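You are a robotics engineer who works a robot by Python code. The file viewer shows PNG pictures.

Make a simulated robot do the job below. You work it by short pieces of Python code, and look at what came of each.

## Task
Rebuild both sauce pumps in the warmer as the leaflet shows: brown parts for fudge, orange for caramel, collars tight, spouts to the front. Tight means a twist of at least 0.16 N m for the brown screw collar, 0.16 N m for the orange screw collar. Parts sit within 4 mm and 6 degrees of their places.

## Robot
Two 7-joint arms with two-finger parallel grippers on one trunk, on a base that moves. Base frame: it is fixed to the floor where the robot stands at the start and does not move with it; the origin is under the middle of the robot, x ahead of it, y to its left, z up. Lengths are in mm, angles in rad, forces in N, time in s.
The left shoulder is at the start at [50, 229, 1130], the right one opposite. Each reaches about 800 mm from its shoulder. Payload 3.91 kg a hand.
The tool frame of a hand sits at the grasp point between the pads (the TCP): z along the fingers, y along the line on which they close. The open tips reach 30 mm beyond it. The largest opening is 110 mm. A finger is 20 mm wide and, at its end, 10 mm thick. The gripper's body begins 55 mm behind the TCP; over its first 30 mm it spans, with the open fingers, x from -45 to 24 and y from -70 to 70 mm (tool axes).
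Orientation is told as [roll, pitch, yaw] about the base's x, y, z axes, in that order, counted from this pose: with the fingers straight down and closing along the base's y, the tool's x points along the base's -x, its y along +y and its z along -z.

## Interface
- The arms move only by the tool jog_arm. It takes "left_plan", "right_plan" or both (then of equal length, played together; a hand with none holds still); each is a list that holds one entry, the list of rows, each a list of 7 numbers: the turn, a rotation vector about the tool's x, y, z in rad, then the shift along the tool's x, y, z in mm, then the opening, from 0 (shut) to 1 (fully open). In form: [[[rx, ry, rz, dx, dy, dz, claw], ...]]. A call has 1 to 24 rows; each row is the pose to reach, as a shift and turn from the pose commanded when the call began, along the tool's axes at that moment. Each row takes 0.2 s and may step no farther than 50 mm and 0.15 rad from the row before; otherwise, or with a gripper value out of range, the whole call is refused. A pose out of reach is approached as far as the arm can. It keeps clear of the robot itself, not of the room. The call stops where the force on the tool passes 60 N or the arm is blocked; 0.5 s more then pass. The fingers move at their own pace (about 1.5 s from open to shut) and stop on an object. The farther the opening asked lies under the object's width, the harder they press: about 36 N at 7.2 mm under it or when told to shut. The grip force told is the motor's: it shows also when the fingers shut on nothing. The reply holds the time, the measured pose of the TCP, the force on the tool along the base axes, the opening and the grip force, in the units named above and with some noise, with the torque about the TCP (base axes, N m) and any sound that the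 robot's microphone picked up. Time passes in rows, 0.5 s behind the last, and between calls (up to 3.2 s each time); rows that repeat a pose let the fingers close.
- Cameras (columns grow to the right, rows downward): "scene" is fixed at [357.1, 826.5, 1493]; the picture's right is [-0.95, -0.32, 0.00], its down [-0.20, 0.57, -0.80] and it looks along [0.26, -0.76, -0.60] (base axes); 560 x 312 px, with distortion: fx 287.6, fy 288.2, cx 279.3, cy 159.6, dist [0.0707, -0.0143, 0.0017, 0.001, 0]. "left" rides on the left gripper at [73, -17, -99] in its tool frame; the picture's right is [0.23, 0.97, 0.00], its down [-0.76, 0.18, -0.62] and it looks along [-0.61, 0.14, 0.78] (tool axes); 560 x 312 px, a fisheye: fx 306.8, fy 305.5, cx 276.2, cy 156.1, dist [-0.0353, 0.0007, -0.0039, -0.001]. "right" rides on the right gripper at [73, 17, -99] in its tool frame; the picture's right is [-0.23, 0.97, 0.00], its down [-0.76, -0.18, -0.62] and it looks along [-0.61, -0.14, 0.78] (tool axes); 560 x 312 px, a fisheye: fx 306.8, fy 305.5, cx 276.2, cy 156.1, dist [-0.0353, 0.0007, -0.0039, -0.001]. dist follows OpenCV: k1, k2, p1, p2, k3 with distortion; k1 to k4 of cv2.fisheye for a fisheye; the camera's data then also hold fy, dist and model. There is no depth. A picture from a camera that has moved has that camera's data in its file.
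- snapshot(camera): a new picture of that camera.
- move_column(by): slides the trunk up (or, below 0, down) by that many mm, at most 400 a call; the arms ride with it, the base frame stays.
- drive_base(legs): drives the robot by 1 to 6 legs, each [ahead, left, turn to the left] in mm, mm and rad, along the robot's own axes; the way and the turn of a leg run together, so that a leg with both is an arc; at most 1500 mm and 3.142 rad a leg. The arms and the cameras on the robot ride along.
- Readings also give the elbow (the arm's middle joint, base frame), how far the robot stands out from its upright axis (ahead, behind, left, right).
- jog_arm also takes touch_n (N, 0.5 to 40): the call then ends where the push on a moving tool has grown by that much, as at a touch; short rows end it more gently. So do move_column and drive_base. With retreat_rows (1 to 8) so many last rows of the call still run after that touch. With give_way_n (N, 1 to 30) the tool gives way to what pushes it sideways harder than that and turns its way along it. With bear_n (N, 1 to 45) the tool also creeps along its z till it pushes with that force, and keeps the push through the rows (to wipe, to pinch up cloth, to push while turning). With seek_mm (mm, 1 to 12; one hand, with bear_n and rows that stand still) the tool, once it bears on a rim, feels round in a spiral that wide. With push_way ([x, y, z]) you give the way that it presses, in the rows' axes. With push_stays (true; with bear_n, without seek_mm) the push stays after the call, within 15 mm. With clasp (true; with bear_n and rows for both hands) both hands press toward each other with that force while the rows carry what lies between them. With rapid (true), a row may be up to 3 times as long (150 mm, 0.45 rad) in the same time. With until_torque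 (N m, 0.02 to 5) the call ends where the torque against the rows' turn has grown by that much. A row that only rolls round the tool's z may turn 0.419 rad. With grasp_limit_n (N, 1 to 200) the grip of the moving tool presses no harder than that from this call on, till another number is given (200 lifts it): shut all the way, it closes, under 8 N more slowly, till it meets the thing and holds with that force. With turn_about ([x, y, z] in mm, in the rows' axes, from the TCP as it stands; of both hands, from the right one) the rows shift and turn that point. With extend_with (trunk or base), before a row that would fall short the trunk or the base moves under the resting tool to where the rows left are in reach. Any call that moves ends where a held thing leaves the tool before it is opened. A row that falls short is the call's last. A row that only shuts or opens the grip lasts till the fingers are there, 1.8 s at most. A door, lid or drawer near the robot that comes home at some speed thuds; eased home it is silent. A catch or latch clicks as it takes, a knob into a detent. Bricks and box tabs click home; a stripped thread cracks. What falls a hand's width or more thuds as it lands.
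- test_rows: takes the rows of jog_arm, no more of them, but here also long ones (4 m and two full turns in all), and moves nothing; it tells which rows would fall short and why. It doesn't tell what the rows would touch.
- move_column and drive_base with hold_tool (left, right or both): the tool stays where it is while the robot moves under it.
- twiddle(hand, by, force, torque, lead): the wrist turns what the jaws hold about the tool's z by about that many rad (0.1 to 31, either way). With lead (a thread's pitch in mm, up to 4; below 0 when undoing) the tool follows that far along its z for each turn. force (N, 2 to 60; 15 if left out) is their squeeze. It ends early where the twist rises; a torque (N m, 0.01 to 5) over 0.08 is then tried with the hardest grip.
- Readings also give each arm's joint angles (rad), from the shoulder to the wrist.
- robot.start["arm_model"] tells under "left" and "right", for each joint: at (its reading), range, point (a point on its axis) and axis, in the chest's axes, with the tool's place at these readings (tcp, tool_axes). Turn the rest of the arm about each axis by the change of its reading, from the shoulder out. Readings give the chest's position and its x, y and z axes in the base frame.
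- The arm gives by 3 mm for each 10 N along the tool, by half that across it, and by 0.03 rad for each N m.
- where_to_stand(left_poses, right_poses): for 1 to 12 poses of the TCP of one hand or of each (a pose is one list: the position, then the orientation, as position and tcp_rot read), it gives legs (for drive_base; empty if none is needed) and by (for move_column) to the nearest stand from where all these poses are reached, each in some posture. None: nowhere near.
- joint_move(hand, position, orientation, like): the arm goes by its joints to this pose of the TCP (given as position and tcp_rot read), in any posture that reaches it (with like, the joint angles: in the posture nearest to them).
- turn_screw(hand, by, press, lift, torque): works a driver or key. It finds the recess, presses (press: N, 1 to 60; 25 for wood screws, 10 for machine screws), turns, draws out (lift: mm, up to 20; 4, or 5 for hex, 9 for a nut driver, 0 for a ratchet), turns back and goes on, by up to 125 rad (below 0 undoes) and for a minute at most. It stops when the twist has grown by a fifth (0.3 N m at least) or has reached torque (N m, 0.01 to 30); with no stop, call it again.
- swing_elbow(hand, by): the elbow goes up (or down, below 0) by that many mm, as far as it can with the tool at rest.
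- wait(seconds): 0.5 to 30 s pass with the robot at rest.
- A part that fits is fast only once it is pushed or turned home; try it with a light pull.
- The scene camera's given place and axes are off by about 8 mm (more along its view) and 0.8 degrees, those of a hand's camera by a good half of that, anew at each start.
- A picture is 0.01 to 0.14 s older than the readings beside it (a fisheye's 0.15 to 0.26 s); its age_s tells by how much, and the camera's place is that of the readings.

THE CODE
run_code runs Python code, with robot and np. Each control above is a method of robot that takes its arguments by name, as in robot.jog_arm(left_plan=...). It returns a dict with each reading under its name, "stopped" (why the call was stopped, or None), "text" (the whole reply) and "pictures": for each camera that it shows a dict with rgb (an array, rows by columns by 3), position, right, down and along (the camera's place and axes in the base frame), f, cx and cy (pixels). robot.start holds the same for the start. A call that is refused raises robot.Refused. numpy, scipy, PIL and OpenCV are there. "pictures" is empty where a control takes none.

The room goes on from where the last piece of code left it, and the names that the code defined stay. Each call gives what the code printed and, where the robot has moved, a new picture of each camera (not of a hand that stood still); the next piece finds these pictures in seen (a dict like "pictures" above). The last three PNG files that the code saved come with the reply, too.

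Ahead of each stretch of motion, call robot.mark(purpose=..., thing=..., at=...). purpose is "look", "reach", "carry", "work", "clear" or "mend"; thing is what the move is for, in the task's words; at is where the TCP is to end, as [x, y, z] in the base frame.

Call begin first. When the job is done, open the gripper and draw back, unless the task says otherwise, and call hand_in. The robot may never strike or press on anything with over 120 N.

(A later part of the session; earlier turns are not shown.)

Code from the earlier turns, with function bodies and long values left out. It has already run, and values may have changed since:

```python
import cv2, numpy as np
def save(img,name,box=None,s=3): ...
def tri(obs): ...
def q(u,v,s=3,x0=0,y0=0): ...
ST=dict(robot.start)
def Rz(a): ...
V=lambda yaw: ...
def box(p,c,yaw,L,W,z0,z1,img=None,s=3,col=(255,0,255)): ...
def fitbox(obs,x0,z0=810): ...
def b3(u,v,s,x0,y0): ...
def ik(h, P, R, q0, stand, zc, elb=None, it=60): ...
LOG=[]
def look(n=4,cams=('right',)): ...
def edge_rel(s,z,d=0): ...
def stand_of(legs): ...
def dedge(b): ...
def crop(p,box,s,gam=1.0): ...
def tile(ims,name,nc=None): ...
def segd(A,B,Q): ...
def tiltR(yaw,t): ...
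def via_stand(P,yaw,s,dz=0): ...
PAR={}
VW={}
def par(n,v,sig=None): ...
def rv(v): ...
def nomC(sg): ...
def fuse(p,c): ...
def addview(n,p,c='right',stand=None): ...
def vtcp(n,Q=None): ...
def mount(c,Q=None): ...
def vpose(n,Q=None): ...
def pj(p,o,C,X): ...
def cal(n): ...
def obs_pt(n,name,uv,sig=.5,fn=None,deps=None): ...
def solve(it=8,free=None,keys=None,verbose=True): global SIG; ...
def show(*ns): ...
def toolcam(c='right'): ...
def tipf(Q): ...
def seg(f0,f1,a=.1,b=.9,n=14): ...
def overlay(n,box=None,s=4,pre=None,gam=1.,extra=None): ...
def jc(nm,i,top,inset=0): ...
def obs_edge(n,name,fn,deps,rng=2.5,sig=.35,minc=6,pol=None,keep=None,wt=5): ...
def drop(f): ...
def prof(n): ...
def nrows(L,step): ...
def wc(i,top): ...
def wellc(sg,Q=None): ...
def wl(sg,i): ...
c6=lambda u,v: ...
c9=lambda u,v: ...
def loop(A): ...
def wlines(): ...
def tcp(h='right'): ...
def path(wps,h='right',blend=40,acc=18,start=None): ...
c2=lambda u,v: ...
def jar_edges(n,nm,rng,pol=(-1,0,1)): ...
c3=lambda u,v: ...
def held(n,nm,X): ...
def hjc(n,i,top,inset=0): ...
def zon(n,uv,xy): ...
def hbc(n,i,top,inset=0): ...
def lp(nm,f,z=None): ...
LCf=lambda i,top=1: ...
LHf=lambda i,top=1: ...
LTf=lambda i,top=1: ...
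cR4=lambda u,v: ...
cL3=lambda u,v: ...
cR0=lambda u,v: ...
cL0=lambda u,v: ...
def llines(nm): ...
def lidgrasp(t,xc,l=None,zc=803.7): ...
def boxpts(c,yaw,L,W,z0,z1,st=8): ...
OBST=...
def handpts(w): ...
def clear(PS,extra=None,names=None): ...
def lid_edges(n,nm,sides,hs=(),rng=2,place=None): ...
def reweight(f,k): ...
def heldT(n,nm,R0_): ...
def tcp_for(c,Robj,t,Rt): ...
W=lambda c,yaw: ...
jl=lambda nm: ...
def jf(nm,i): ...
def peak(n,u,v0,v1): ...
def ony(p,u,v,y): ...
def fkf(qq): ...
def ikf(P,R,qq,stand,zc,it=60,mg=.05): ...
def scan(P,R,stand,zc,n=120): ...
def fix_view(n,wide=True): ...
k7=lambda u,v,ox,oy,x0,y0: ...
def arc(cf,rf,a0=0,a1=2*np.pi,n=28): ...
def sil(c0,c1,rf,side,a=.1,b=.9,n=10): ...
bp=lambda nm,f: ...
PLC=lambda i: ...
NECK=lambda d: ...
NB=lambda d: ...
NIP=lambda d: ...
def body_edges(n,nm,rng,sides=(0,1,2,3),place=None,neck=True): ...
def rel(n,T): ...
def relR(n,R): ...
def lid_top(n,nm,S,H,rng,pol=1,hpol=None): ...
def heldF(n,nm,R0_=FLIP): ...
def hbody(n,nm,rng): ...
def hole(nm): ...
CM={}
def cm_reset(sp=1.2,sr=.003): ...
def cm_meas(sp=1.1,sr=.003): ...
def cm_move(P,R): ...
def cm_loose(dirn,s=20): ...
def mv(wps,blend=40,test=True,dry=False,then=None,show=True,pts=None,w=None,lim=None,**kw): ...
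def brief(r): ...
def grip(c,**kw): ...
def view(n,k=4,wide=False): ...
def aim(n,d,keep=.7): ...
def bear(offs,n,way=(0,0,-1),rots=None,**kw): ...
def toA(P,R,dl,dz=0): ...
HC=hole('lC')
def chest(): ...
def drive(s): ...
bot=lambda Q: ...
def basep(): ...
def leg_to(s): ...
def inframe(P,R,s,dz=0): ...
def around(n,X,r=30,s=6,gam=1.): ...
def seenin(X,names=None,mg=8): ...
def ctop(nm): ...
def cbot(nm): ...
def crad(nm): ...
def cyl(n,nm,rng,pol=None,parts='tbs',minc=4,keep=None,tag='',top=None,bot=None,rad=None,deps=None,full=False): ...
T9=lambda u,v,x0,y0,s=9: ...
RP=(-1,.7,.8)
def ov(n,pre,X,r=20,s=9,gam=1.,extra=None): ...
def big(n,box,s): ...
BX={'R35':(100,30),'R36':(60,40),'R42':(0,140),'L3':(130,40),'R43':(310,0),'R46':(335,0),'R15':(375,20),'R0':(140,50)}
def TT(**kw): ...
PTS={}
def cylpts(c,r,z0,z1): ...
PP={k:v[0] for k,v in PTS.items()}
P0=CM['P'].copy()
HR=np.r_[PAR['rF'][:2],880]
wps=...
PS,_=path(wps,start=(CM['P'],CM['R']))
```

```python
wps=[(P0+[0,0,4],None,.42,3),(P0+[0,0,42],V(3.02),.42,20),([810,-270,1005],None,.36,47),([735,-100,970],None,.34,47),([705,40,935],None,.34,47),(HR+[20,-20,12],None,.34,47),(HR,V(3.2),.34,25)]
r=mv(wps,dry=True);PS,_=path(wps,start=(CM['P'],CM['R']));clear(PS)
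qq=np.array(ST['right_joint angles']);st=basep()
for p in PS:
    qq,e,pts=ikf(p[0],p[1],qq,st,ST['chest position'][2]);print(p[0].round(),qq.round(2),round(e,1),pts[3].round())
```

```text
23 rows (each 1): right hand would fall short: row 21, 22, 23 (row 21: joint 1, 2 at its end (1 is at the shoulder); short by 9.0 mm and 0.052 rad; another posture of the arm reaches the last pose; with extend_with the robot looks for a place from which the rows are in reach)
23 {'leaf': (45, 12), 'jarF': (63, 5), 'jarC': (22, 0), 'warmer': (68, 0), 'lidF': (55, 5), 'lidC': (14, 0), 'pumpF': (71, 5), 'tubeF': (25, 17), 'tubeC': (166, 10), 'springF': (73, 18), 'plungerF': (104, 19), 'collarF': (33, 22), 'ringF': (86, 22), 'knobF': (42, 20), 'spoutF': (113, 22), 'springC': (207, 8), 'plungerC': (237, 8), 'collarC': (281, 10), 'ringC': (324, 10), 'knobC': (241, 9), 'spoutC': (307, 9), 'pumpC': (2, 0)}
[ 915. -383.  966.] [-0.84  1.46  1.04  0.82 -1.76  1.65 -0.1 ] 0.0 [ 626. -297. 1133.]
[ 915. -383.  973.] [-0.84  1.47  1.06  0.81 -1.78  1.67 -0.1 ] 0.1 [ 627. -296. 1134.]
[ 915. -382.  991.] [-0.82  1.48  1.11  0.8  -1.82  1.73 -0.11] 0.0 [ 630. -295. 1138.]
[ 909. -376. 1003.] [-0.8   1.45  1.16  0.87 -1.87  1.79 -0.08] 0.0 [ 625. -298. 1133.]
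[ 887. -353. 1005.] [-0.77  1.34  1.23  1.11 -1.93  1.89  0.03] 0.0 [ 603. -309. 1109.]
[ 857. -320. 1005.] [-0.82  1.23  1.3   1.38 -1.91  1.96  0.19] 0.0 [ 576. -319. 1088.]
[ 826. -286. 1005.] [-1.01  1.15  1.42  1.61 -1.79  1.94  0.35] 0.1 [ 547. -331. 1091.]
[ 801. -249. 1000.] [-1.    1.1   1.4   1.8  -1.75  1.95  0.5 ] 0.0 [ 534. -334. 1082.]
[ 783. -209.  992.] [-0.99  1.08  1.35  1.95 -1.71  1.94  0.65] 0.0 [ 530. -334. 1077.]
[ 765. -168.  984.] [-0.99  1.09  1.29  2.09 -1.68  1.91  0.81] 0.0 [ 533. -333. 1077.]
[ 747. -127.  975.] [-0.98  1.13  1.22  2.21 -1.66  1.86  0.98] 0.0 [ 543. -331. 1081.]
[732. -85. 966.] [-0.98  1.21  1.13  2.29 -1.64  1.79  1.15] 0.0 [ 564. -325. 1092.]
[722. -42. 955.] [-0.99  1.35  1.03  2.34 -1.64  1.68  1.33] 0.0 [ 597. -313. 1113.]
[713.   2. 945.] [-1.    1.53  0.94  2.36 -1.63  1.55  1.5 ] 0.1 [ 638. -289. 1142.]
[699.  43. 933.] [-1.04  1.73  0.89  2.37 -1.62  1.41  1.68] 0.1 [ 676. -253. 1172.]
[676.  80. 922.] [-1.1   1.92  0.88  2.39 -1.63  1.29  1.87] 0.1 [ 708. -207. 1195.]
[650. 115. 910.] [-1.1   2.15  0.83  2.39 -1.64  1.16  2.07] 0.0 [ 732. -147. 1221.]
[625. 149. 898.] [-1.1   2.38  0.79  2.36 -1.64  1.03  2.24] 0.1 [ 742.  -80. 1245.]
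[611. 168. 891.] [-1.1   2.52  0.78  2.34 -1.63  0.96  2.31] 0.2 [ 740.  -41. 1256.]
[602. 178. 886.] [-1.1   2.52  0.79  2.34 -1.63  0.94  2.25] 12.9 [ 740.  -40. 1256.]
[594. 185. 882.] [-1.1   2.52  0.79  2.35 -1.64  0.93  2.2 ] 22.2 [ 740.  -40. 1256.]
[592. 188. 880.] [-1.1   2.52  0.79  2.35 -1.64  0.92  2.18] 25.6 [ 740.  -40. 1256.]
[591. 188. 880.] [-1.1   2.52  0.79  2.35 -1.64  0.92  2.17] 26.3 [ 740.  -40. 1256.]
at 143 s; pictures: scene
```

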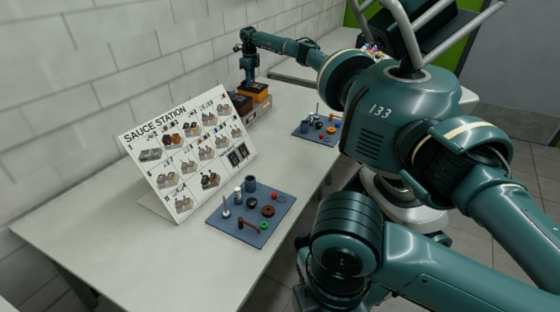

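```python
print(type(LOG),len(LOG),type(LOG[-1]))
for e in LOG[-45:]:
    try: print(e['time'],e['right_position'],e['right_tcp_rot'][2],e['right_joint angles'],e['right_elbow'],e['chest position'])
    except Exception as x: print(str(e)[:200])
```

```text
<class 'list'> 37 <class 'dict'>
{'position': array([ 520.9, -256.9, 1367.3]), 'right': array([0.383 , 0.9219, 0.0572]), 'down': array([ 0.5466, -0.2762,  0.7906]), 'along': array([ 0.7447, -0.2715, -0.6097]), 'f': 306.8, 'cx': 276.2
{'position': array([ 543. ,  -78. , 1228.2]), 'right': array([-0.1364, -0.9906,  0.0029]), 'down': array([-0.775 ,  0.1085,  0.6227]), 'along': array([-0.6171,  0.0827, -0.7825]), 'f': 306.8, 'cx': 27
{'position': array([ 737.2,  251.3, 1227.6]), 'right': array([ 0.3217, -0.9468,  0.0029]), 'down': array([-0.7418, -0.2502,  0.6222]), 'along': array([-0.5884, -0.2023, -0.7829]), 'f': 306.8, 'cx': 27
{'position': array([ 736.8,  284.2, 1263.1]), 'right': array([-0.709 , -0.7052,  0.0025]), 'down': array([-0.5503,  0.5554,  0.6234]), 'along': array([-0.4411,  0.4407, -0.7818]), 'f': 306.8, 'cx': 27
{'position': array([ 736.9,  285.1, 1114.3]), 'right': array([-7.057e-01, -7.085e-01,  6.000e-04]), 'down': array([-0.5534,  0.5517,  0.6241]), 'along': array([-0.4425,  0.44  , -0.7814]), 'f': 306.8,
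{'position': array([ 744.7,  407.3, 1113.8]), 'right': array([-0.5754, -0.8178,  0.0026]), 'down': array([-0.6381,  0.451 ,  0.624 ]), 'along': array([-0.5116,  0.3574, -0.7814]), 'f': 306.8, 'cx': 27
{'position': array([ 733.9,  438.6, 1003.4]), 'right': array([-0.5878, -0.809 ,  0.0032]), 'down': array([-0.6308,  0.4608,  0.6242]), 'along': array([-0.5064,  0.3648, -0.7813]), 'f': 306.8, 'cx': 27
{'position': array([ 733.9,  438.6, 1003.4]), 'right': array([-0.5878, -0.809 ,  0.0032]), 'down': array([-0.6308,  0.4608,  0.6242]), 'along': array([-0.5064,  0.3648, -0.7813]), 'f': 306.8, 'cx': 27
{'position': array([ 691.1,  460.9, 1002.5]), 'right': array([-5.789e-01, -8.154e-01,  6.000e-04]), 'down': array([-0.6383,  0.4535,  0.622 ]), 'along': array([-0.5074,  0.3597, -0.783 ]), 'f': 306.8,
{'position': array([ 716.6,  397.4, 1138.3]), 'right': array([-5.787e-01, -8.156e-01,  2.000e-04]), 'down': array([-0.6388,  0.4533,  0.6217]), 'along': array([-0.5071,  0.3597, -0.7832]), 'f': 306.8,
{'position': array([ 983.4, -358.2, 1082.3]), 'right': array([-3.522e-01, -9.359e-01,  4.000e-04]), 'down': array([-0.7286,  0.2745,  0.6275]), 'along': array([-0.5873,  0.2207, -0.7787]), 'f': 306.8,
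{'position': array([ 980.3, -360.1, 1018.5]), 'right': array([-0.3447, -0.9387, -0.0035]), 'down': array([-0.7404,  0.2696,  0.6157]), 'along': array([-0.577 ,  0.2148, -0.788 ]), 'f': 306.8, 'cx': 27
{'position': array([ 981.1, -359.7, 1017.6]), 'right': array([-0.3443, -0.9388,  0.0011]), 'down': array([-0.7323,  0.2693,  0.6254]), 'along': array([-0.5875,  0.2146, -0.7803]), 'f': 306.8, 'cx': 27
{'position': array([ 615.6, -515.8, 1104. ]), 'right': array([-0.8974,  0.4411,  0.0069]), 'down': array([0.3497, 0.7017, 0.6208]), 'along': array([ 0.269 ,  0.5595, -0.7839]), 'f': 306.8, 'cx': 276.2
{'position': array([ 622.5, -491.1,  999.1]), 'right': array([-0.8946,  0.4469, -0.0027]), 'down': array([0.3472, 0.6988, 0.6254]), 'along': array([ 0.2814,  0.5586, -0.7802]), 'f': 306.8, 'cx': 276.2
{'position': array([ 988.2, -303.8, 1081. ]), 'right': array([-0.3467, -0.938 , -0.0012]), 'down': array([-0.7361,  0.2713,  0.6201]), 'along': array([-0.5814,  0.2158, -0.7845]), 'f': 306.8, 'cx': 27
{'position': array([ 988.1, -305.6, 1016.1]), 'right': array([-0.3458, -0.9383, -0.001 ]), 'down': array([-0.7362,  0.2707,  0.6203]), 'along': array([-0.5818,  0.2153, -0.7844]), 'f': 306.8, 'cx': 27
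{'position': array([1047.6,  -58.2,  993.9]), 'right': array([ 0.9227, -0.3496, -0.1623]), 'down': array([-0.3696, -0.9221, -0.1146]), 'along': array([-0.1096,  0.1658, -0.98  ]), 'f': 306.8, 'cx': 27
{'position': array([1050.7,  -25.9,  964.2]), 'right': array([ 0.9154, -0.3679, -0.1637]), 'down': array([-0.3878, -0.9148, -0.1128]), 'along': array([-0.1082,  0.1668, -0.9801]), 'f': 306.8, 'cx': 27
{'position': array([1055.8,  -12.3,  951.1]), 'right': array([ 0.9155, -0.368 , -0.1624]), 'down': array([-0.3876, -0.9151, -0.1114]), 'along': array([-0.1076,  0.1649, -0.9804]), 'f': 306.8, 'cx': 27
{'position': array([1055.7,  -12.2,  951.2]), 'right': array([ 0.9157, -0.3676, -0.1625]), 'down': array([-0.3872, -0.9153, -0.1114]), 'along': array([-0.1078,  0.1649, -0.9804]), 'f': 306.8, 'cx': 27
{'position': array([1043.6,  -55.6, 1017.4]), 'right': array([ 0.9149, -0.3697, -0.1618]), 'down': array([-0.3888, -0.915 , -0.108 ]), 'along': array([-0.1081,  0.1617, -0.9809]), 'f': 306.8, 'cx': 27
{'position': array([ 852.6, -238.7, 1078.5]), 'right': array([-0.2797, -0.9463, -0.1621]), 'down': array([-0.9472,  0.2996, -0.1144]), 'along': array([ 0.1568,  0.1216, -0.9801]), 'f': 306.8, 'cx': 27
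{'position': array([ 852.3, -239.7, 1067.5]), 'right': array([-0.2806, -0.9458, -0.1639]), 'down': array([-0.9469,  0.3007, -0.1142]), 'along': array([ 0.1573,  0.1232, -0.9799]), 'f': 306.8, 'cx': 27
{'position': array([ 852.4, -239.3, 1067.5]), 'right': array([-0.2893, -0.9432, -0.1634]), 'down': array([-0.9444,  0.3091, -0.1121]), 'along': array([ 0.1563,  0.122 , -0.9802]), 'f': 306.8, 'cx': 27
{'position': array([ 854.3, -239. , 1060.6]), 'right': array([-0.2891, -0.9431, -0.1642]), 'down': array([-0.9441,  0.3094, -0.1142]), 'along': array([ 0.1585,  0.122 , -0.9798]), 'f': 306.8, 'cx': 27
{'position': array([ 852.1, -238.5, 1059.2]), 'right': array([-0.2886, -0.9439, -0.1603]), 'down': array([-0.945 ,  0.3078, -0.1111]), 'along': array([ 0.1542,  0.1194, -0.9808]), 'f': 306.8, 'cx': 27
{'position': array([ 853.6, -238.5, 1113.6]), 'right': array([-0.2888, -0.9444, -0.1572]), 'down': array([-0.9448,  0.3077, -0.1127]), 'along': array([ 0.1549,  0.1159, -0.9811]), 'f': 306.8, 'cx': 27
{'position': array([ 703.3,  -42.2, 1028.6]), 'right': array([ 8.552e-01, -5.182e-01, -6.000e-04]), 'down': array([-0.4064, -0.6717,  0.6194]), 'along': array([-0.3214, -0.5295, -0.7851]), 'f': 306.8,
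{'position': array([686.1, -55.9, 945.4]), 'right': array([ 0.8592, -0.5117,  0.0024]), 'down': array([-0.4002, -0.6692,  0.626 ]), 'along': array([-0.3187, -0.5388, -0.7798]), 'f': 306.8, 'cx': 276.2
{'position': array([691.8, -59. , 930.3]), 'right': array([ 0.857 , -0.5152, -0.0028]), 'down': array([-0.4004, -0.6693,  0.6259]), 'along': array([-0.3244, -0.5353, -0.7799]), 'f': 306.8, 'cx': 276.2
{'position': array([ 976.2, -408.8, 1061.2]), 'right': array([-0.3512, -0.9362, -0.0074]), 'down': array([-0.7314,  0.2694,  0.6264]), 'along': array([-0.5845,  0.2255, -0.7795]), 'f': 306.8, 'cx': 27
{'position': array([ 976.8, -407.3, 1038.2]), 'right': array([-0.3426, -0.9395, -0.0043]), 'down': array([-0.7351,  0.2651,  0.6241]), 'along': array([-0.5851,  0.2169, -0.7814]), 'f': 306.8, 'cx': 27
{'position': array([ 976.8, -407.3, 1038.3]), 'right': array([-0.3426, -0.9395, -0.0038]), 'down': array([-0.7351,  0.2654,  0.6238]), 'along': array([-0.585 ,  0.2165, -0.7816]), 'f': 306.8, 'cx': 27
{'position': array([ 761.3,  146. , 1082.1]), 'right': array([-4.009e-01, -9.162e-01,  2.000e-04]), 'down': array([-0.7139,  0.3127,  0.6266]), 'along': array([-0.5741,  0.251 , -0.7794]), 'f': 306.8,
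{'position': array([ 751. ,  144.6, 1027.6]), 'right': array([-3.995e-01, -9.167e-01, -5.000e-04]), 'down': array([-0.7163,  0.3119,  0.6242]), 'along': array([-0.5719,  0.2499, -0.7813]), 'f': 306.8,
{'position': array([1009. , -254.6, 1158.1]), 'right': array([-0.3444, -0.9389,  0.0023]), 'down': array([-0.7336,  0.2707,  0.6233]), 'along': array([-0.5858,  0.2129, -0.782 ]), 'f': 306.8, 'cx': 27
at 143 s; pictures: none, as the robot has not moved
```

```python
def sim(wps,q0=None,pr=True,st=None,start=None):
    PS,_=path(wps,start=start or (CM['P'],CM['R']));qq=np.array(q0 if q0 is not None else ST['right_joint angles']);out=[]
    for p in PS:
        qq,e,pts=ikf(p[0],p[1],qq,basep() if st is None else st,ST['chest position'][2]);out.append((qq,e,pts[3]))
        if pr: print(p[0].round(),qq.round(2),round(e,1),pts[3].round())
    return out
for mid in ([[810,-330,1000],[760,-220,900],[725,-80,880],[690,40,900]],[[820,-340,1000],[770,-260,880],[735,-100,860],[690,40,890]],[[900,-300,1005],[830,-180,1000],[760,-90,930],[700,40,900]]):
    wps=[(P0+[0,0,4],None,.42,3),(P0+[0,0,42],V(3.02),.42,20)]+[(m,None,.34,47) for m in mid]+[(HR+[20,-20,12],None,.34,47),(HR,V(3.2),.34,25)]
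    r=mv(wps,dry=True);o=sim(wps,pr=False);print([x[0][:2].round(1).tolist() for x in o[::2]])
```

```text
24 rows (each 1): every row is in reach
[[-0.8, 1.5], [-0.8, 1.5], [-0.8, 1.3], [-1.0, 1.1], [-0.9, 0.9], [-0.9, 0.9], [-0.8, 1.0], [-0.6, 1.4], [-0.8, 2.1], [-1.0, 2.5], [-1.1, 2.5], [-1.1, 2.5]]
24 rows (each 1): every row is in reach
[[-0.8, 1.5], [-0.8, 1.5], [-0.8, 1.3], [-0.9, 1.0], [-0.9, 0.9], [-0.8, 0.9], [-0.7, 1.0], [-0.4, 1.2], [0.3, 1.1], [0.6, 0.8], [0.7, 0.7], [0.7, 0.6]]
23 rows (each 1): right hand would fall short: row 21, 22, 23 (row 21: joint 1, 2 at its end (1 is at the shoulder); short by 7.0 mm and 0.035 rad; another posture of the arm reaches the last pose; with extend_with the robot looks for a place from which the rows are in reach)
[[-0.8, 1.5], [-0.8, 1.5], [-0.8, 1.4], [-0.8, 1.3], [-0.8, 1.2], [-0.8, 1.2], [-0.8, 1.3], [-0.8, 1.8], [-1.0, 2.2], [-1.1, 2.5], [-1.1, 2.5], [-1.1, 2.5]]
at 143 s; pictures: scene
```

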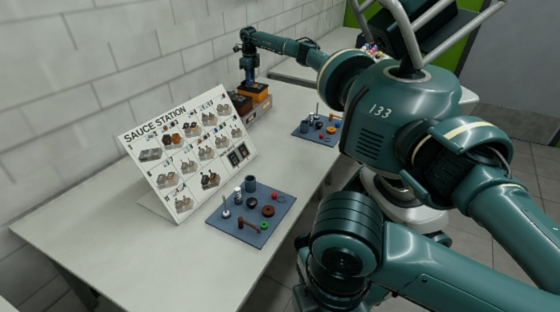

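```python
mid=[[812,-330,1000],[760,-230,895],[718,-95,868],[680,25,876],[625,125,884]]
wps=[(P0+[0,0,4],None,.42,3),(P0+[0,0,42],V(3.02),.42,20)]+[(m,None,.34,47) for m in mid]+[(HR,V(3.2),.34,35)]
r=mv(wps,dry=True);o=sim(wps);PS,_=path(wps,start=(CM['P'],CM['R']));clear(PS)
r=mv(wps+[([600,310,880],None,.34,47)],dry=True)
```

```text
23 rows (each 1): every row is in reach
[ 915. -383.  966.] [-0.84  1.46  1.04  0.82 -1.76  1.65 -0.1 ] 0.0 [ 626. -297. 1133.]
[ 915. -383.  972.] [-0.84  1.47  1.06  0.81 -1.77  1.67 -0.1 ] 0.1 [ 627. -296. 1134.]
[ 915. -382.  990.] [-0.82  1.48  1.1   0.8  -1.82  1.73 -0.11] 0.0 [ 630. -295. 1138.]
[ 908. -379. 1002.] [-0.8   1.45  1.17  0.86 -1.88  1.79 -0.09] 0.0 [ 625. -298. 1133.]
[ 882. -366. 1003.] [-0.76  1.32  1.25  1.09 -1.96  1.89 -0.01] 0.0 [ 600. -310. 1105.]
[ 842. -345. 1001.] [-0.88  1.18  1.38  1.37 -1.93  1.96  0.11] 0.0 [ 562. -324. 1085.]
[ 811. -322.  989.] [-0.94  1.07  1.4   1.58 -1.88  1.96  0.23] 0.0 [ 531. -332. 1072.]
[ 793. -293.  962.] [-0.93  0.99  1.33  1.73 -1.87  1.91  0.33] 0.0 [ 511. -332. 1056.]
[ 778. -264.  931.] [-0.93  0.93  1.23  1.85 -1.88  1.85  0.42] 0.0 [ 495. -331. 1044.]
[ 763. -233.  903.] [-0.93  0.89  1.12  1.96 -1.91  1.79  0.52] 0.0 [ 484. -329. 1035.]
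[ 749. -195.  888.] [-0.91  0.88  1.02  2.07 -1.93  1.75  0.65] 0.0 [ 484. -327. 1030.]
[ 736. -152.  879.] [-0.88  0.91  0.91  2.18 -1.95  1.73  0.8 ] 0.1 [ 493. -325. 1029.]
[ 723. -110.  872.] [-0.84  0.97  0.78  2.26 -1.97  1.7   0.97] 0.1 [ 512. -322. 1031.]
[709. -67. 870.] [-0.76  1.07  0.62  2.33 -1.97  1.67  1.17] 0.0 [ 543. -317. 1039.]
[696. -24. 873.] [-0.62  1.23  0.39  2.38 -1.94  1.6   1.39] 0.0 [ 589. -305. 1062.]
[681.  18. 876.] [-0.09  1.35 -0.19  2.41 -1.92  1.55  1.61] 0.1 [ 637. -279. 1079.]
[662.  58. 879.] [ 0.18  1.09 -0.39  2.43 -2.02  1.81  1.7 ] 0.0 [ 645. -235. 1006.]
[640.  98. 882.] [ 0.35  0.9  -0.56  2.43 -2.09  1.96  1.81] 0.0 [ 656. -184.  968.]
[622. 132. 883.] [ 0.54  0.82 -0.78  2.4  -2.08  1.96  1.94] 0.0 [ 678. -145.  969.]
[606. 161. 882.] [ 0.67  0.74 -0.94  2.36 -2.08  1.95  1.96] 0.0 [ 692. -109.  970.]
[596. 180. 881.] [ 0.72  0.67 -1.    2.32 -2.09  1.96  1.95] 0.1 [694. -84. 967.]
[592. 187. 880.] [ 0.73  0.64 -1.02  2.31 -2.09  1.96  1.95] 0.2 [695. -76. 966.]
[591. 188. 880.] [ 0.74  0.64 -1.03  2.3  -2.09  1.96  1.95] 0.0 [695. -74. 966.]
23 {'leaf': (28, 14), 'jarF': (55, 7), 'jarC': (22, 0), 'warmer': (67, 8), 'lidF': (52, 7), 'lidC': (14, 0), 'pumpF': (72, 9), 'tubeF': (30, 18), 'tubeC': (100, 11), 'springF': (82, 19), 'plungerF': (108, 20), 'collarF': (33, 22), 'ringF': (86, 22), 'knobF': (42, 22), 'spoutF': (113, 22), 'springC': (131, 10), 'plungerC': (162, 9), 'collarC': (213, 11), 'ringC': (253, 10), 'knobC': (170, 11), 'spoutC': (232, 10), 'pumpC': (2, 0)}
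26 rows (each 2): every row is in reach
at 143 s; pictures: scene
```

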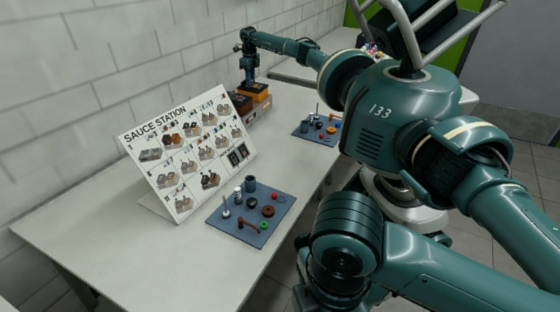

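```python
robot.mark(purpose='clear',thing='caramel pump body',at=(P0+[0,0,42]).tolist())
grip(.42)
mv([(P0+[0,0,42],V(3.02),.42,20)])
view('R53',wide=True)
mid=[[812,-330,1000],[758,-230,897],[712,-95,870],[672,25,877],[622,125,884]]
wps=[(m,None,.34,47) for m in mid]+[(HR,V(3.2),.34,35)]
robot.mark(purpose='reach',thing='red valve for fudge',at=[591.4,188.5,842])
mv(wps,lim=20)
view('R54')
tile([crop(VW[n]['p'],(0,0,560,312),3,1.) for n in ['R53','R54']],'a.png',1)
```

```text
grip w 46.2 g 0.1 F [-0.3, 0.7, 0.7] 
t=144.9 p=[915.8, -383.6, 1004.4] rot=[-0.003, 0.005, 3.019] F=[-1.4, 0.1, -0.9] M=[-0.01, -0.01, 0.02] w=46.2 g=0.0
   q=[-0.791, 1.494, 1.131, 0.785, -1.852, 1.765, -0.124] el=[636.4, -294.7, 1140.9]
   rows 4 off [ 0.2 -1.1 -0.2] [ 0.001 -0.004 -0.001]
Traceback (most recent call last):
  File "code126", line 9, in <module>
    mv(wps,lim=20)
    ~~^^^^^^^^^^^^
  File "code86", line 20, in mv
    if d<(max(lim,30) if k=='leaf' else lim): raise RuntimeError('near %s: %.0f'%(k,d))
                                              ^^^^^^^^^^^^^^^^^^^^^^^^^^^^^^^^^^^^^^^^^
RuntimeError: near leaf: 29
at 145 s; pictures: scene, right
```

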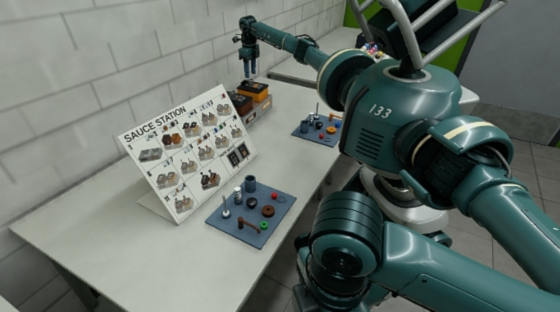

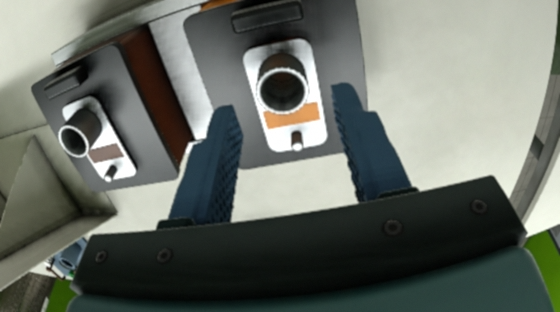

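```python
mid=[[812,-330,1000],[756,-230,897],[706,-95,871],[666,25,878],[620,125,884]]
wps=[(m,None,.34,47) for m in mid]+[(HR,V(3.2),.34,35)]
mv(wps,lim=20)
view('R54')
tile([crop(VW[n]['p'],(0,0,560,312),3,1.) for n in ['R53','R54']],'a.png',1)
```

```text
t=149.4 p=[591.4, 185.8, 878.9] rot=[0.0, -0.004, -3.081] F=[0.4, -0.4, -0.1] M=[0.02, 0.01, 0.01] w=37.8 g=0.0
   q=[0.813, 0.677, -1.114, 2.313, -2.049, 1.888, 1.99] el=[711.0, -79.5, 985.6]
   rows 19 off [-0.4 -2.  -1. ] [-0.     0.004  0.003]
at 149 s; pictures: scene, right, a.png
```

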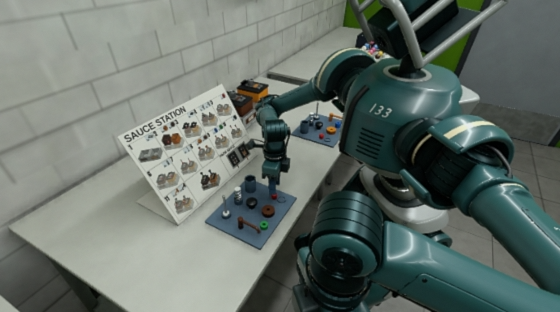

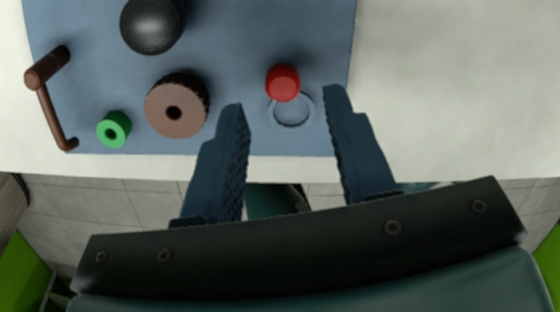

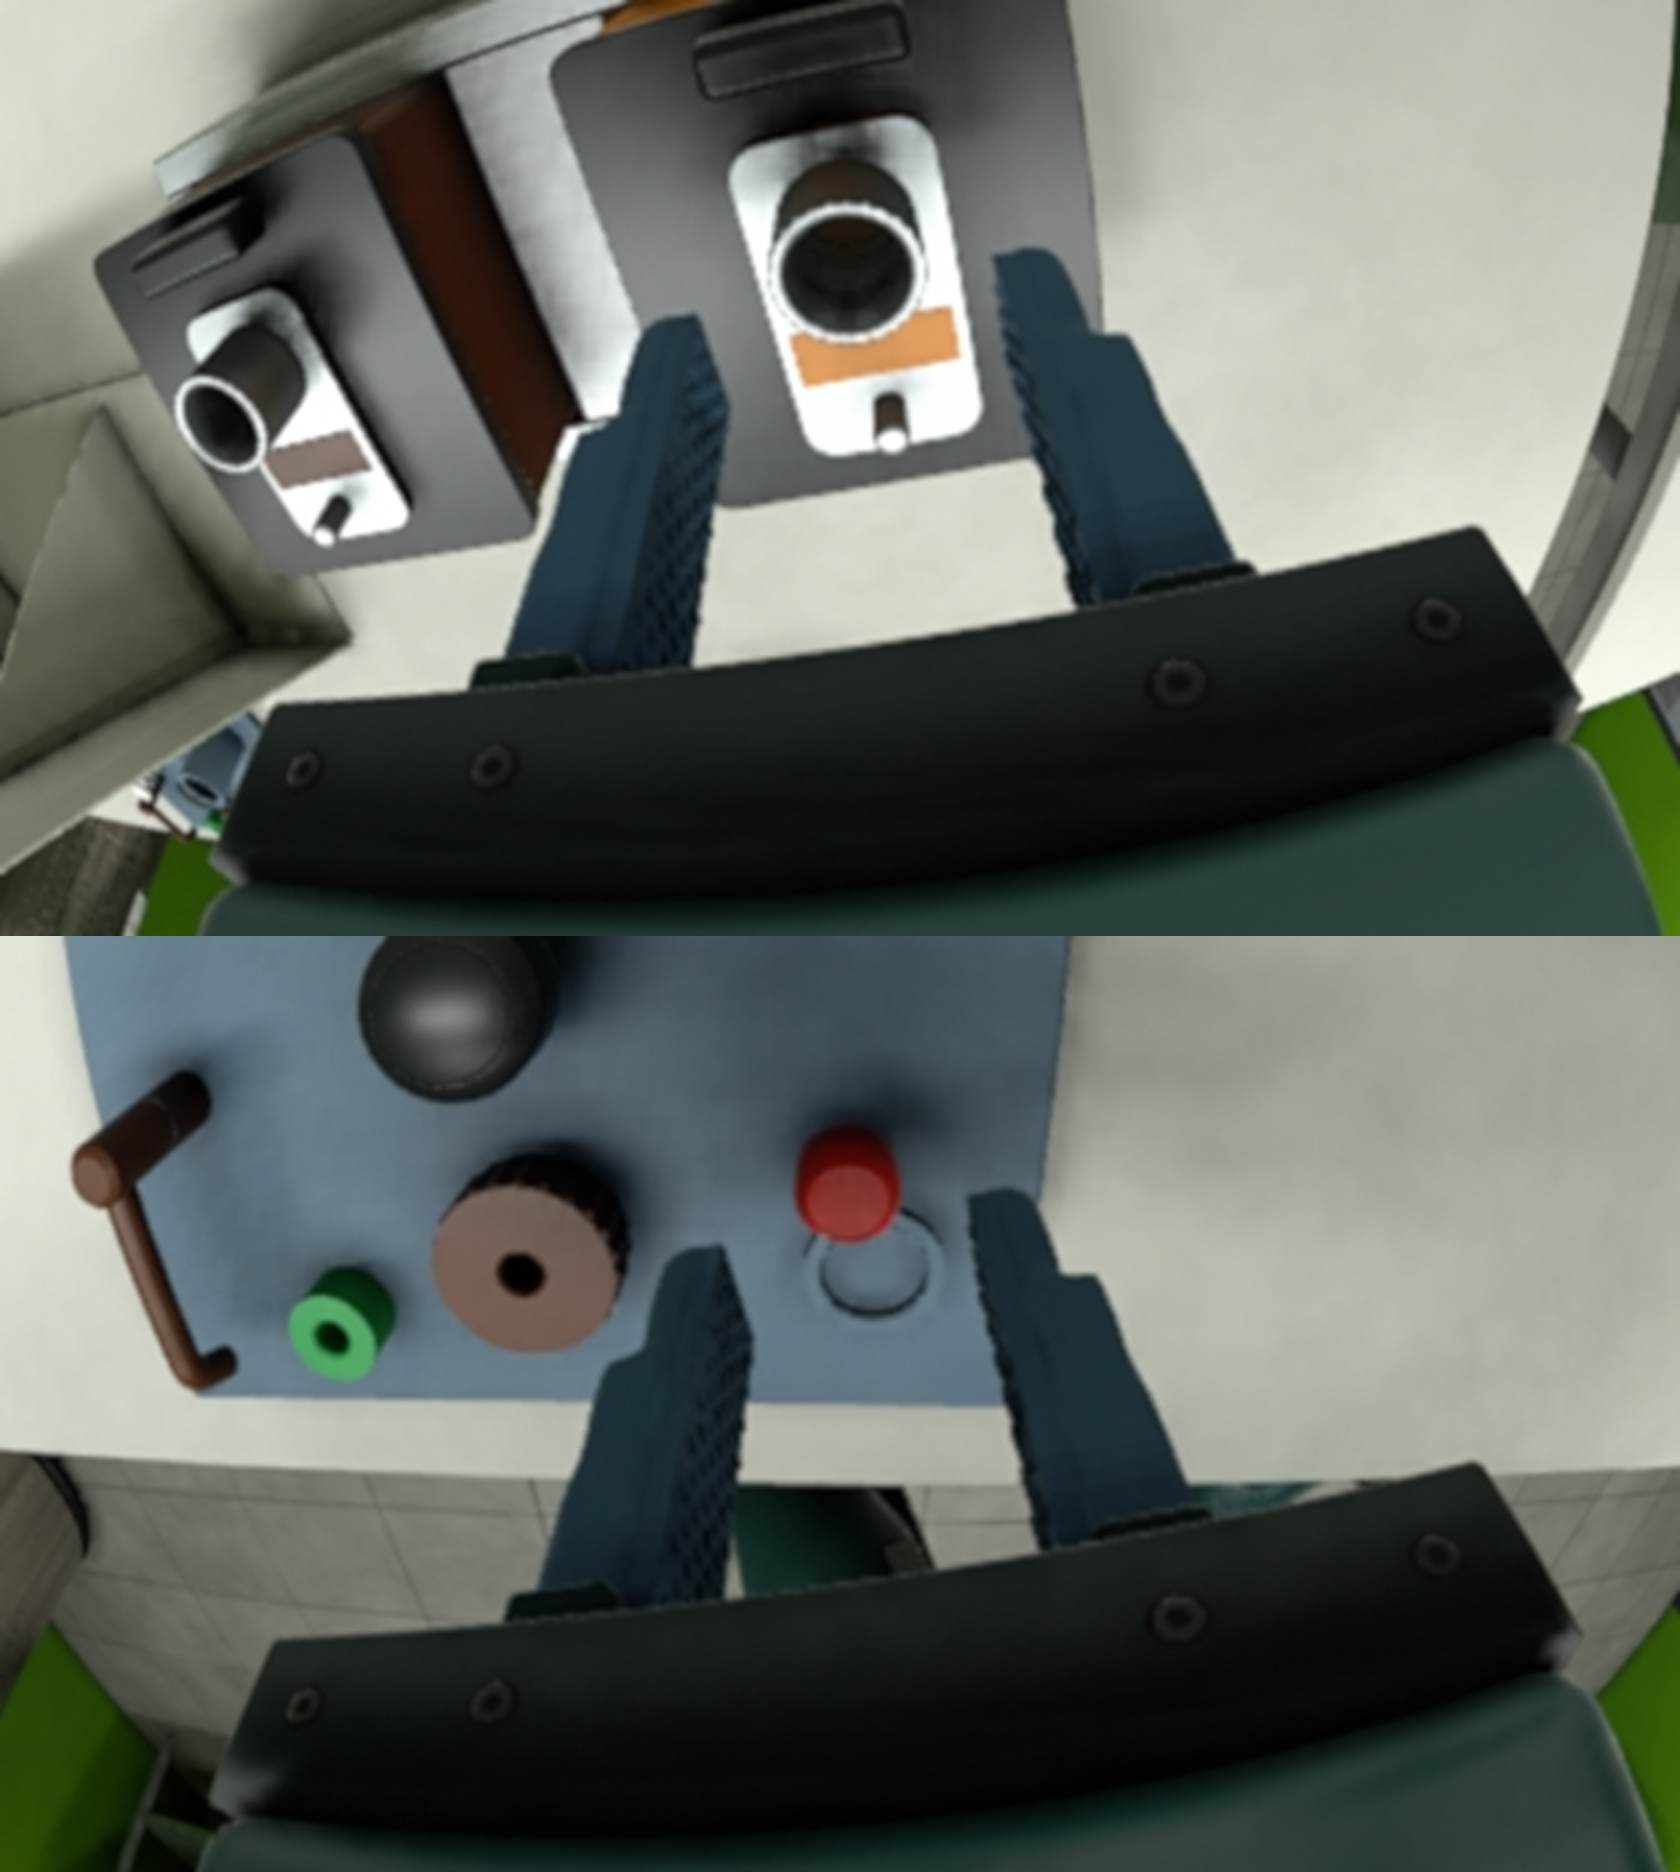

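```python
par('t1',PAR['rF'],[5,5,.5,.5,.5])
for rng in (3,1.5):
    cyl('R54','t1',rng,RP,'ts');solve(free=['t1'],verbose=False)
print(PAR['t1'].round(2),PAR['rF'].round(2))
par('pC',[916.4,-383,-.122,950],[3,3,.05,1.5]);par('pF',[936.5,-231,-.13,950],[3,3,.05,1.5])
obs_pt('R53','pCn',q(892,438),.5,bp('pC',NIP),['pC','bdim']);obs_pt('R53','pFn',q(324,537),.5,bp('pF',NIP),['pF','bdim'])
for rng in (3,1.5):
    body_edges('R53','pC',rng)
    for n in ['R53','R48','R49','R52']: body_edges(n,'pF',rng,sides=(0,1,3),neck=False)
    lid_top('R53','lC',[(1,.35,.9),(3,.1,.5),(0,.2,.8)],[],rng);lid_top('R53','lF',[(0,.2,.9)],[],rng)
    solve(free=['pC','pF','v_R53','v_R52'],verbose=False);print(PAR['pC'].round(2),PAR['pF'].round(2),PAR['v_R53'].round(2),PAR['v_R52'].round(2))
tile([ov('R54','t1',PAR['t1'][:3],30,6),ov('R53','pC',np.r_[PAR['pC'][:2],945],60,3),ov('R53','pF',np.r_[PAR['pF'][:2],940],60,3),ov('R49','pF',np.r_[PAR['pF'][:2],940],45,4),ov('R52','pF',np.r_[PAR['pF'][:2],940],60,3)],'a.png',5)
```

```text
[591.47 187.25 822.55   9.67  14.89] [591.36 188.48 822.52   9.27  14.89]
[ 9.1603e+02 -3.8250e+02 -1.2000e-01  9.4953e+02] [ 9.3672e+02 -2.3072e+02 -1.3000e-01  9.4989e+02] [ 0.22 -0.09 -3.08  0.    0.    0.  ] [ 0.24 -0.13 -0.96 -0.    0.   -0.  ]
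[ 9.1597e+02 -3.8249e+02 -1.2000e-01  9.4961e+02] [ 9.3683e+02 -2.3092e+02 -1.3000e-01  9.5016e+02] [ 0.17 -0.15 -3.3   0.    0.    0.  ] [ 0.28 -0.08 -0.87 -0.    0.   -0.  ]
at 149 s; pictures: a.png
```

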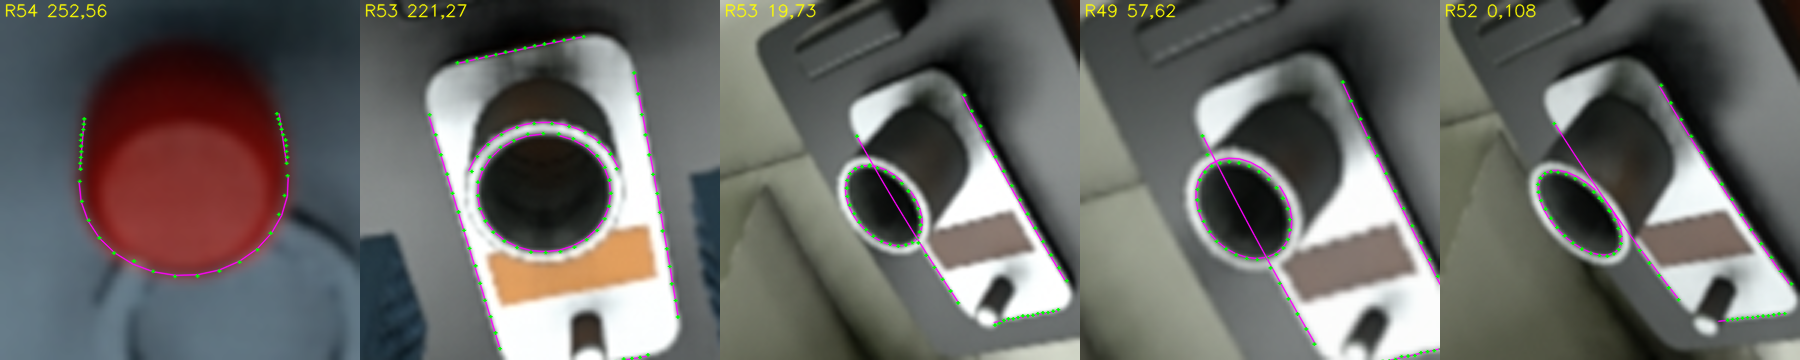

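```python
T=np.array([591.4,187.8,842.3])
A=aim('R54',T-vtcp('R54')[0],.3);print(A)
mv([(A,None,.3,14)],then=0.)
view('R55');save(crop(VW['R55']['p'],(150,30,450,220),4,1.),'a.png',s=1)
```

```text
[591.32070173 188.09355599 842.40367818]
t=151.4 p=[591.9, 188.4, 842.7] rot=[0.0, -0.004, -3.081] F=[-0.5, 0.6, -0.2] M=[0.03, 0.0, 0.0] w=18.7 g=36.4
   q=[0.812, 0.705, -1.229, 2.26, -2.122, 1.768, 1.967] el=[708.4, -85.2, 985.9]
   rows 6 off [ 0.   0.7 -0.2] [0.    0.003 0.002]
at 151 s; pictures: scene, right, a.png
```

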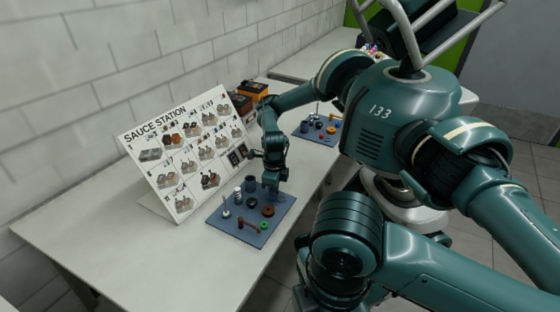

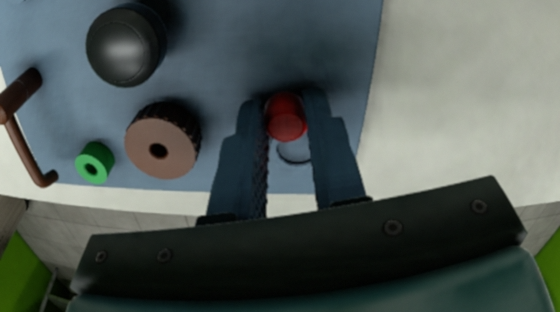

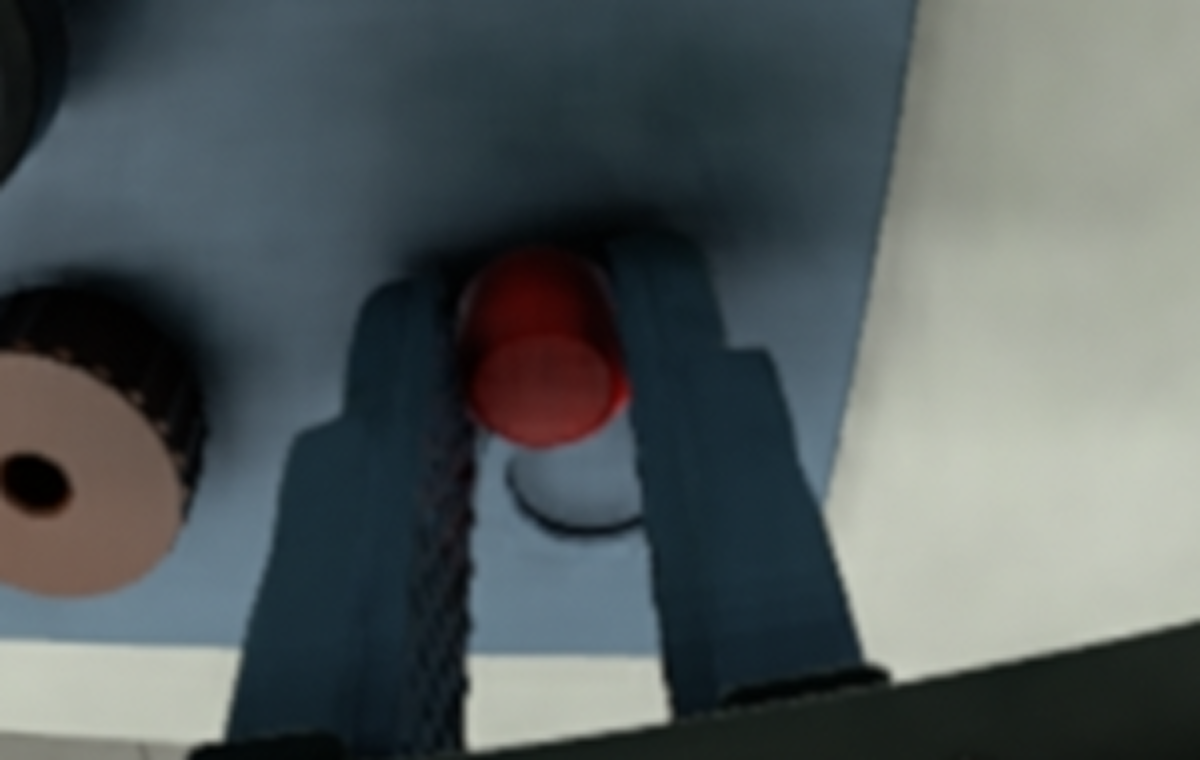

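```python
def axis(s): return np.r_[PAR['p'+s][:2],PAR['p'+s][3]]
def tool_on(s,z): return np.r_[PAR['p'+s][:2],z]
YP=3.016
robot.mark(purpose='carry',thing='red valve for fudge',at=tool_on('F',983).tolist())
P0=CM['P'].copy()
wps=[(P0+[0,0,45],None,0,25),([660,105,935],None,0,47),([730,-60,985],None,0,47),([800,-200,1015],V(YP),0,47),(tool_on('F',1015)-[10,0,0],None,0,47),(tool_on('F',1002),None,0,12)]
PS,_=path(wps,start=(CM['P'],CM['R']));clear(PS,names=['leaf','pumpF','tubeF','lidF'])
mv(wps,lim=5)
view('R56',wide=True);save(crop(VW['R56']['p'],(150,0,450,220),4,1.),'a.png',s=1)
```

```text
19 {'leaf': (50, 9), 'lidF': (39, 18), 'pumpF': (22, 18), 'tubeF': (38, 3)}
t=155.5 p=[938.8, -229.7, 1001.0] rot=[0.001, 0.001, 3.017] F=[-0.3, 0.1, -0.3] M=[0.0, 0.0, 0.01] w=18.7 g=35.8
   q=[0.967, 1.585, -0.829, 1.204, -1.613, 1.702, 0.375] el=[648.1, -284.6, 1150.6]
   rows 19 off [ 1.9  1.8 -0.8] [-0.    -0.001  0.001]
at 156 s; pictures: scene, right, a.png
```

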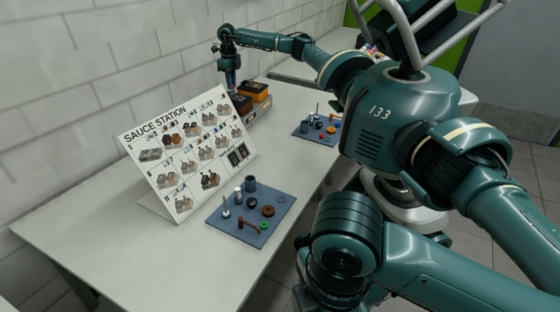

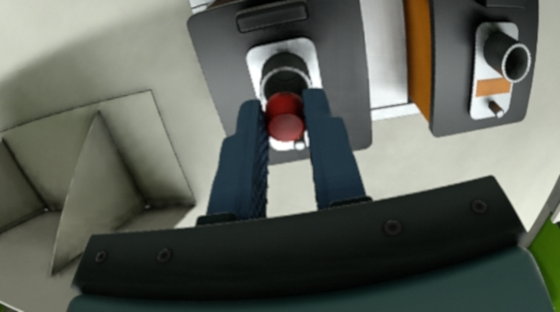

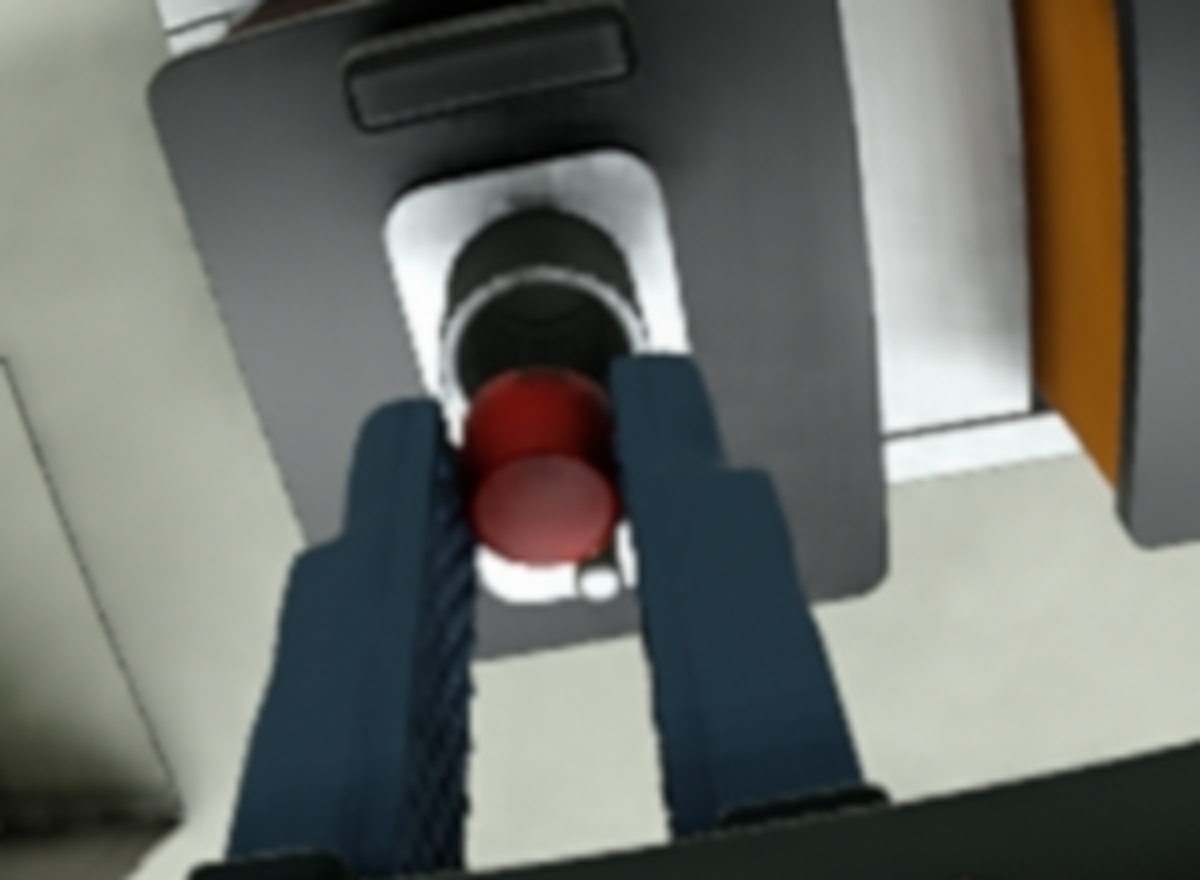

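```python
def tpt(n,f):
    def g(Q):
        P,R=vtcp(n,Q);return P+R@np.array(f(Q),float)
    return g
def locate(n,s,rngs=(4,2,1.5),neck=1.35,plate=((2,.2,.8),(1,.72,.88),(3,.12,.28)),lid=((1,.1,.9),(3,.1,.6)),inner=True,free=()):
    nm='p'+s;D=[nm,'bdim']
    for rng in rngs:
        if neck:
            if inner: obs_edge(n,nm+'in',arc(bp(nm,NECK),lambda Q:Q['bdim'][1],-neck,neck,16),D,min(rng,2.5),pol=1,wt=10)
            obs_edge(n,nm+'out',arc(bp(nm,NECK),lambda Q:Q['bdim'][0],-.9,.9,10),D,min(rng,2),pol=-1)
        for i,a,b in plate: obs_edge(n,nm+'p%d'%i,seg(bp(nm,PLC(i)),bp(nm,PLC((i+1)%4)),a,b,8),D,rng,pol=-1,minc=5)
        lid_top(n,'l'+s,lid,[],rng)
        solve(free=['v_'+n,*free],verbose=False)
    print(n,'view shift',PAR['v_'+n].round(3),'true tcp',vtcp(n)[0].round(2))
locate('R56','F',lid=((1,.1,.9),(3,.1,.55)))
par('hr',[0,0,19.9,7.7],[2,.3,.5,1])
for rng in (4,2,1.5):
    obs_edge('R56','hrt',arc(tpt('R56',lambda Q:Q['hr'][:3]),lambda Q:Q['hr'][3],-1.3,1.3,14),['hr'],rng,pol=(-.3,-1,-1),minc=2,wt=8)
    obs_edge('R56','hrn',arc(tpt('R56',lambda Q:Q['hr'][:3]+[0,0,1.5]),lambda Q:Q['hr'][3]+1.4,2.4,3.6,8),['hr'],rng,pol=(.3,1,1),minc=4,wt=4)
    solve(free=['hr'],verbose=False)
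print(PAR['hr'].round(2),tpt('R56',lambda Q:[*Q['hr'][:2],40])(PAR),axis('F'))
save(overlay('R56',(180,0,390,180),5),'a.png',s=1)
```

```text
R56 view shift [-2.292e+00 -6.150e-01  1.660e-01  3.000e-03 -0.000e+00 -1.000e-03] true tcp [ 936.38 -229.9  1001.4 ]
[-2.84 -0.31 19.69  7.71] [ 933.62897468 -229.14292021  961.40365171] [ 936.82881022 -230.92354331  950.16249294]
at 156 s; pictures: a.png
```

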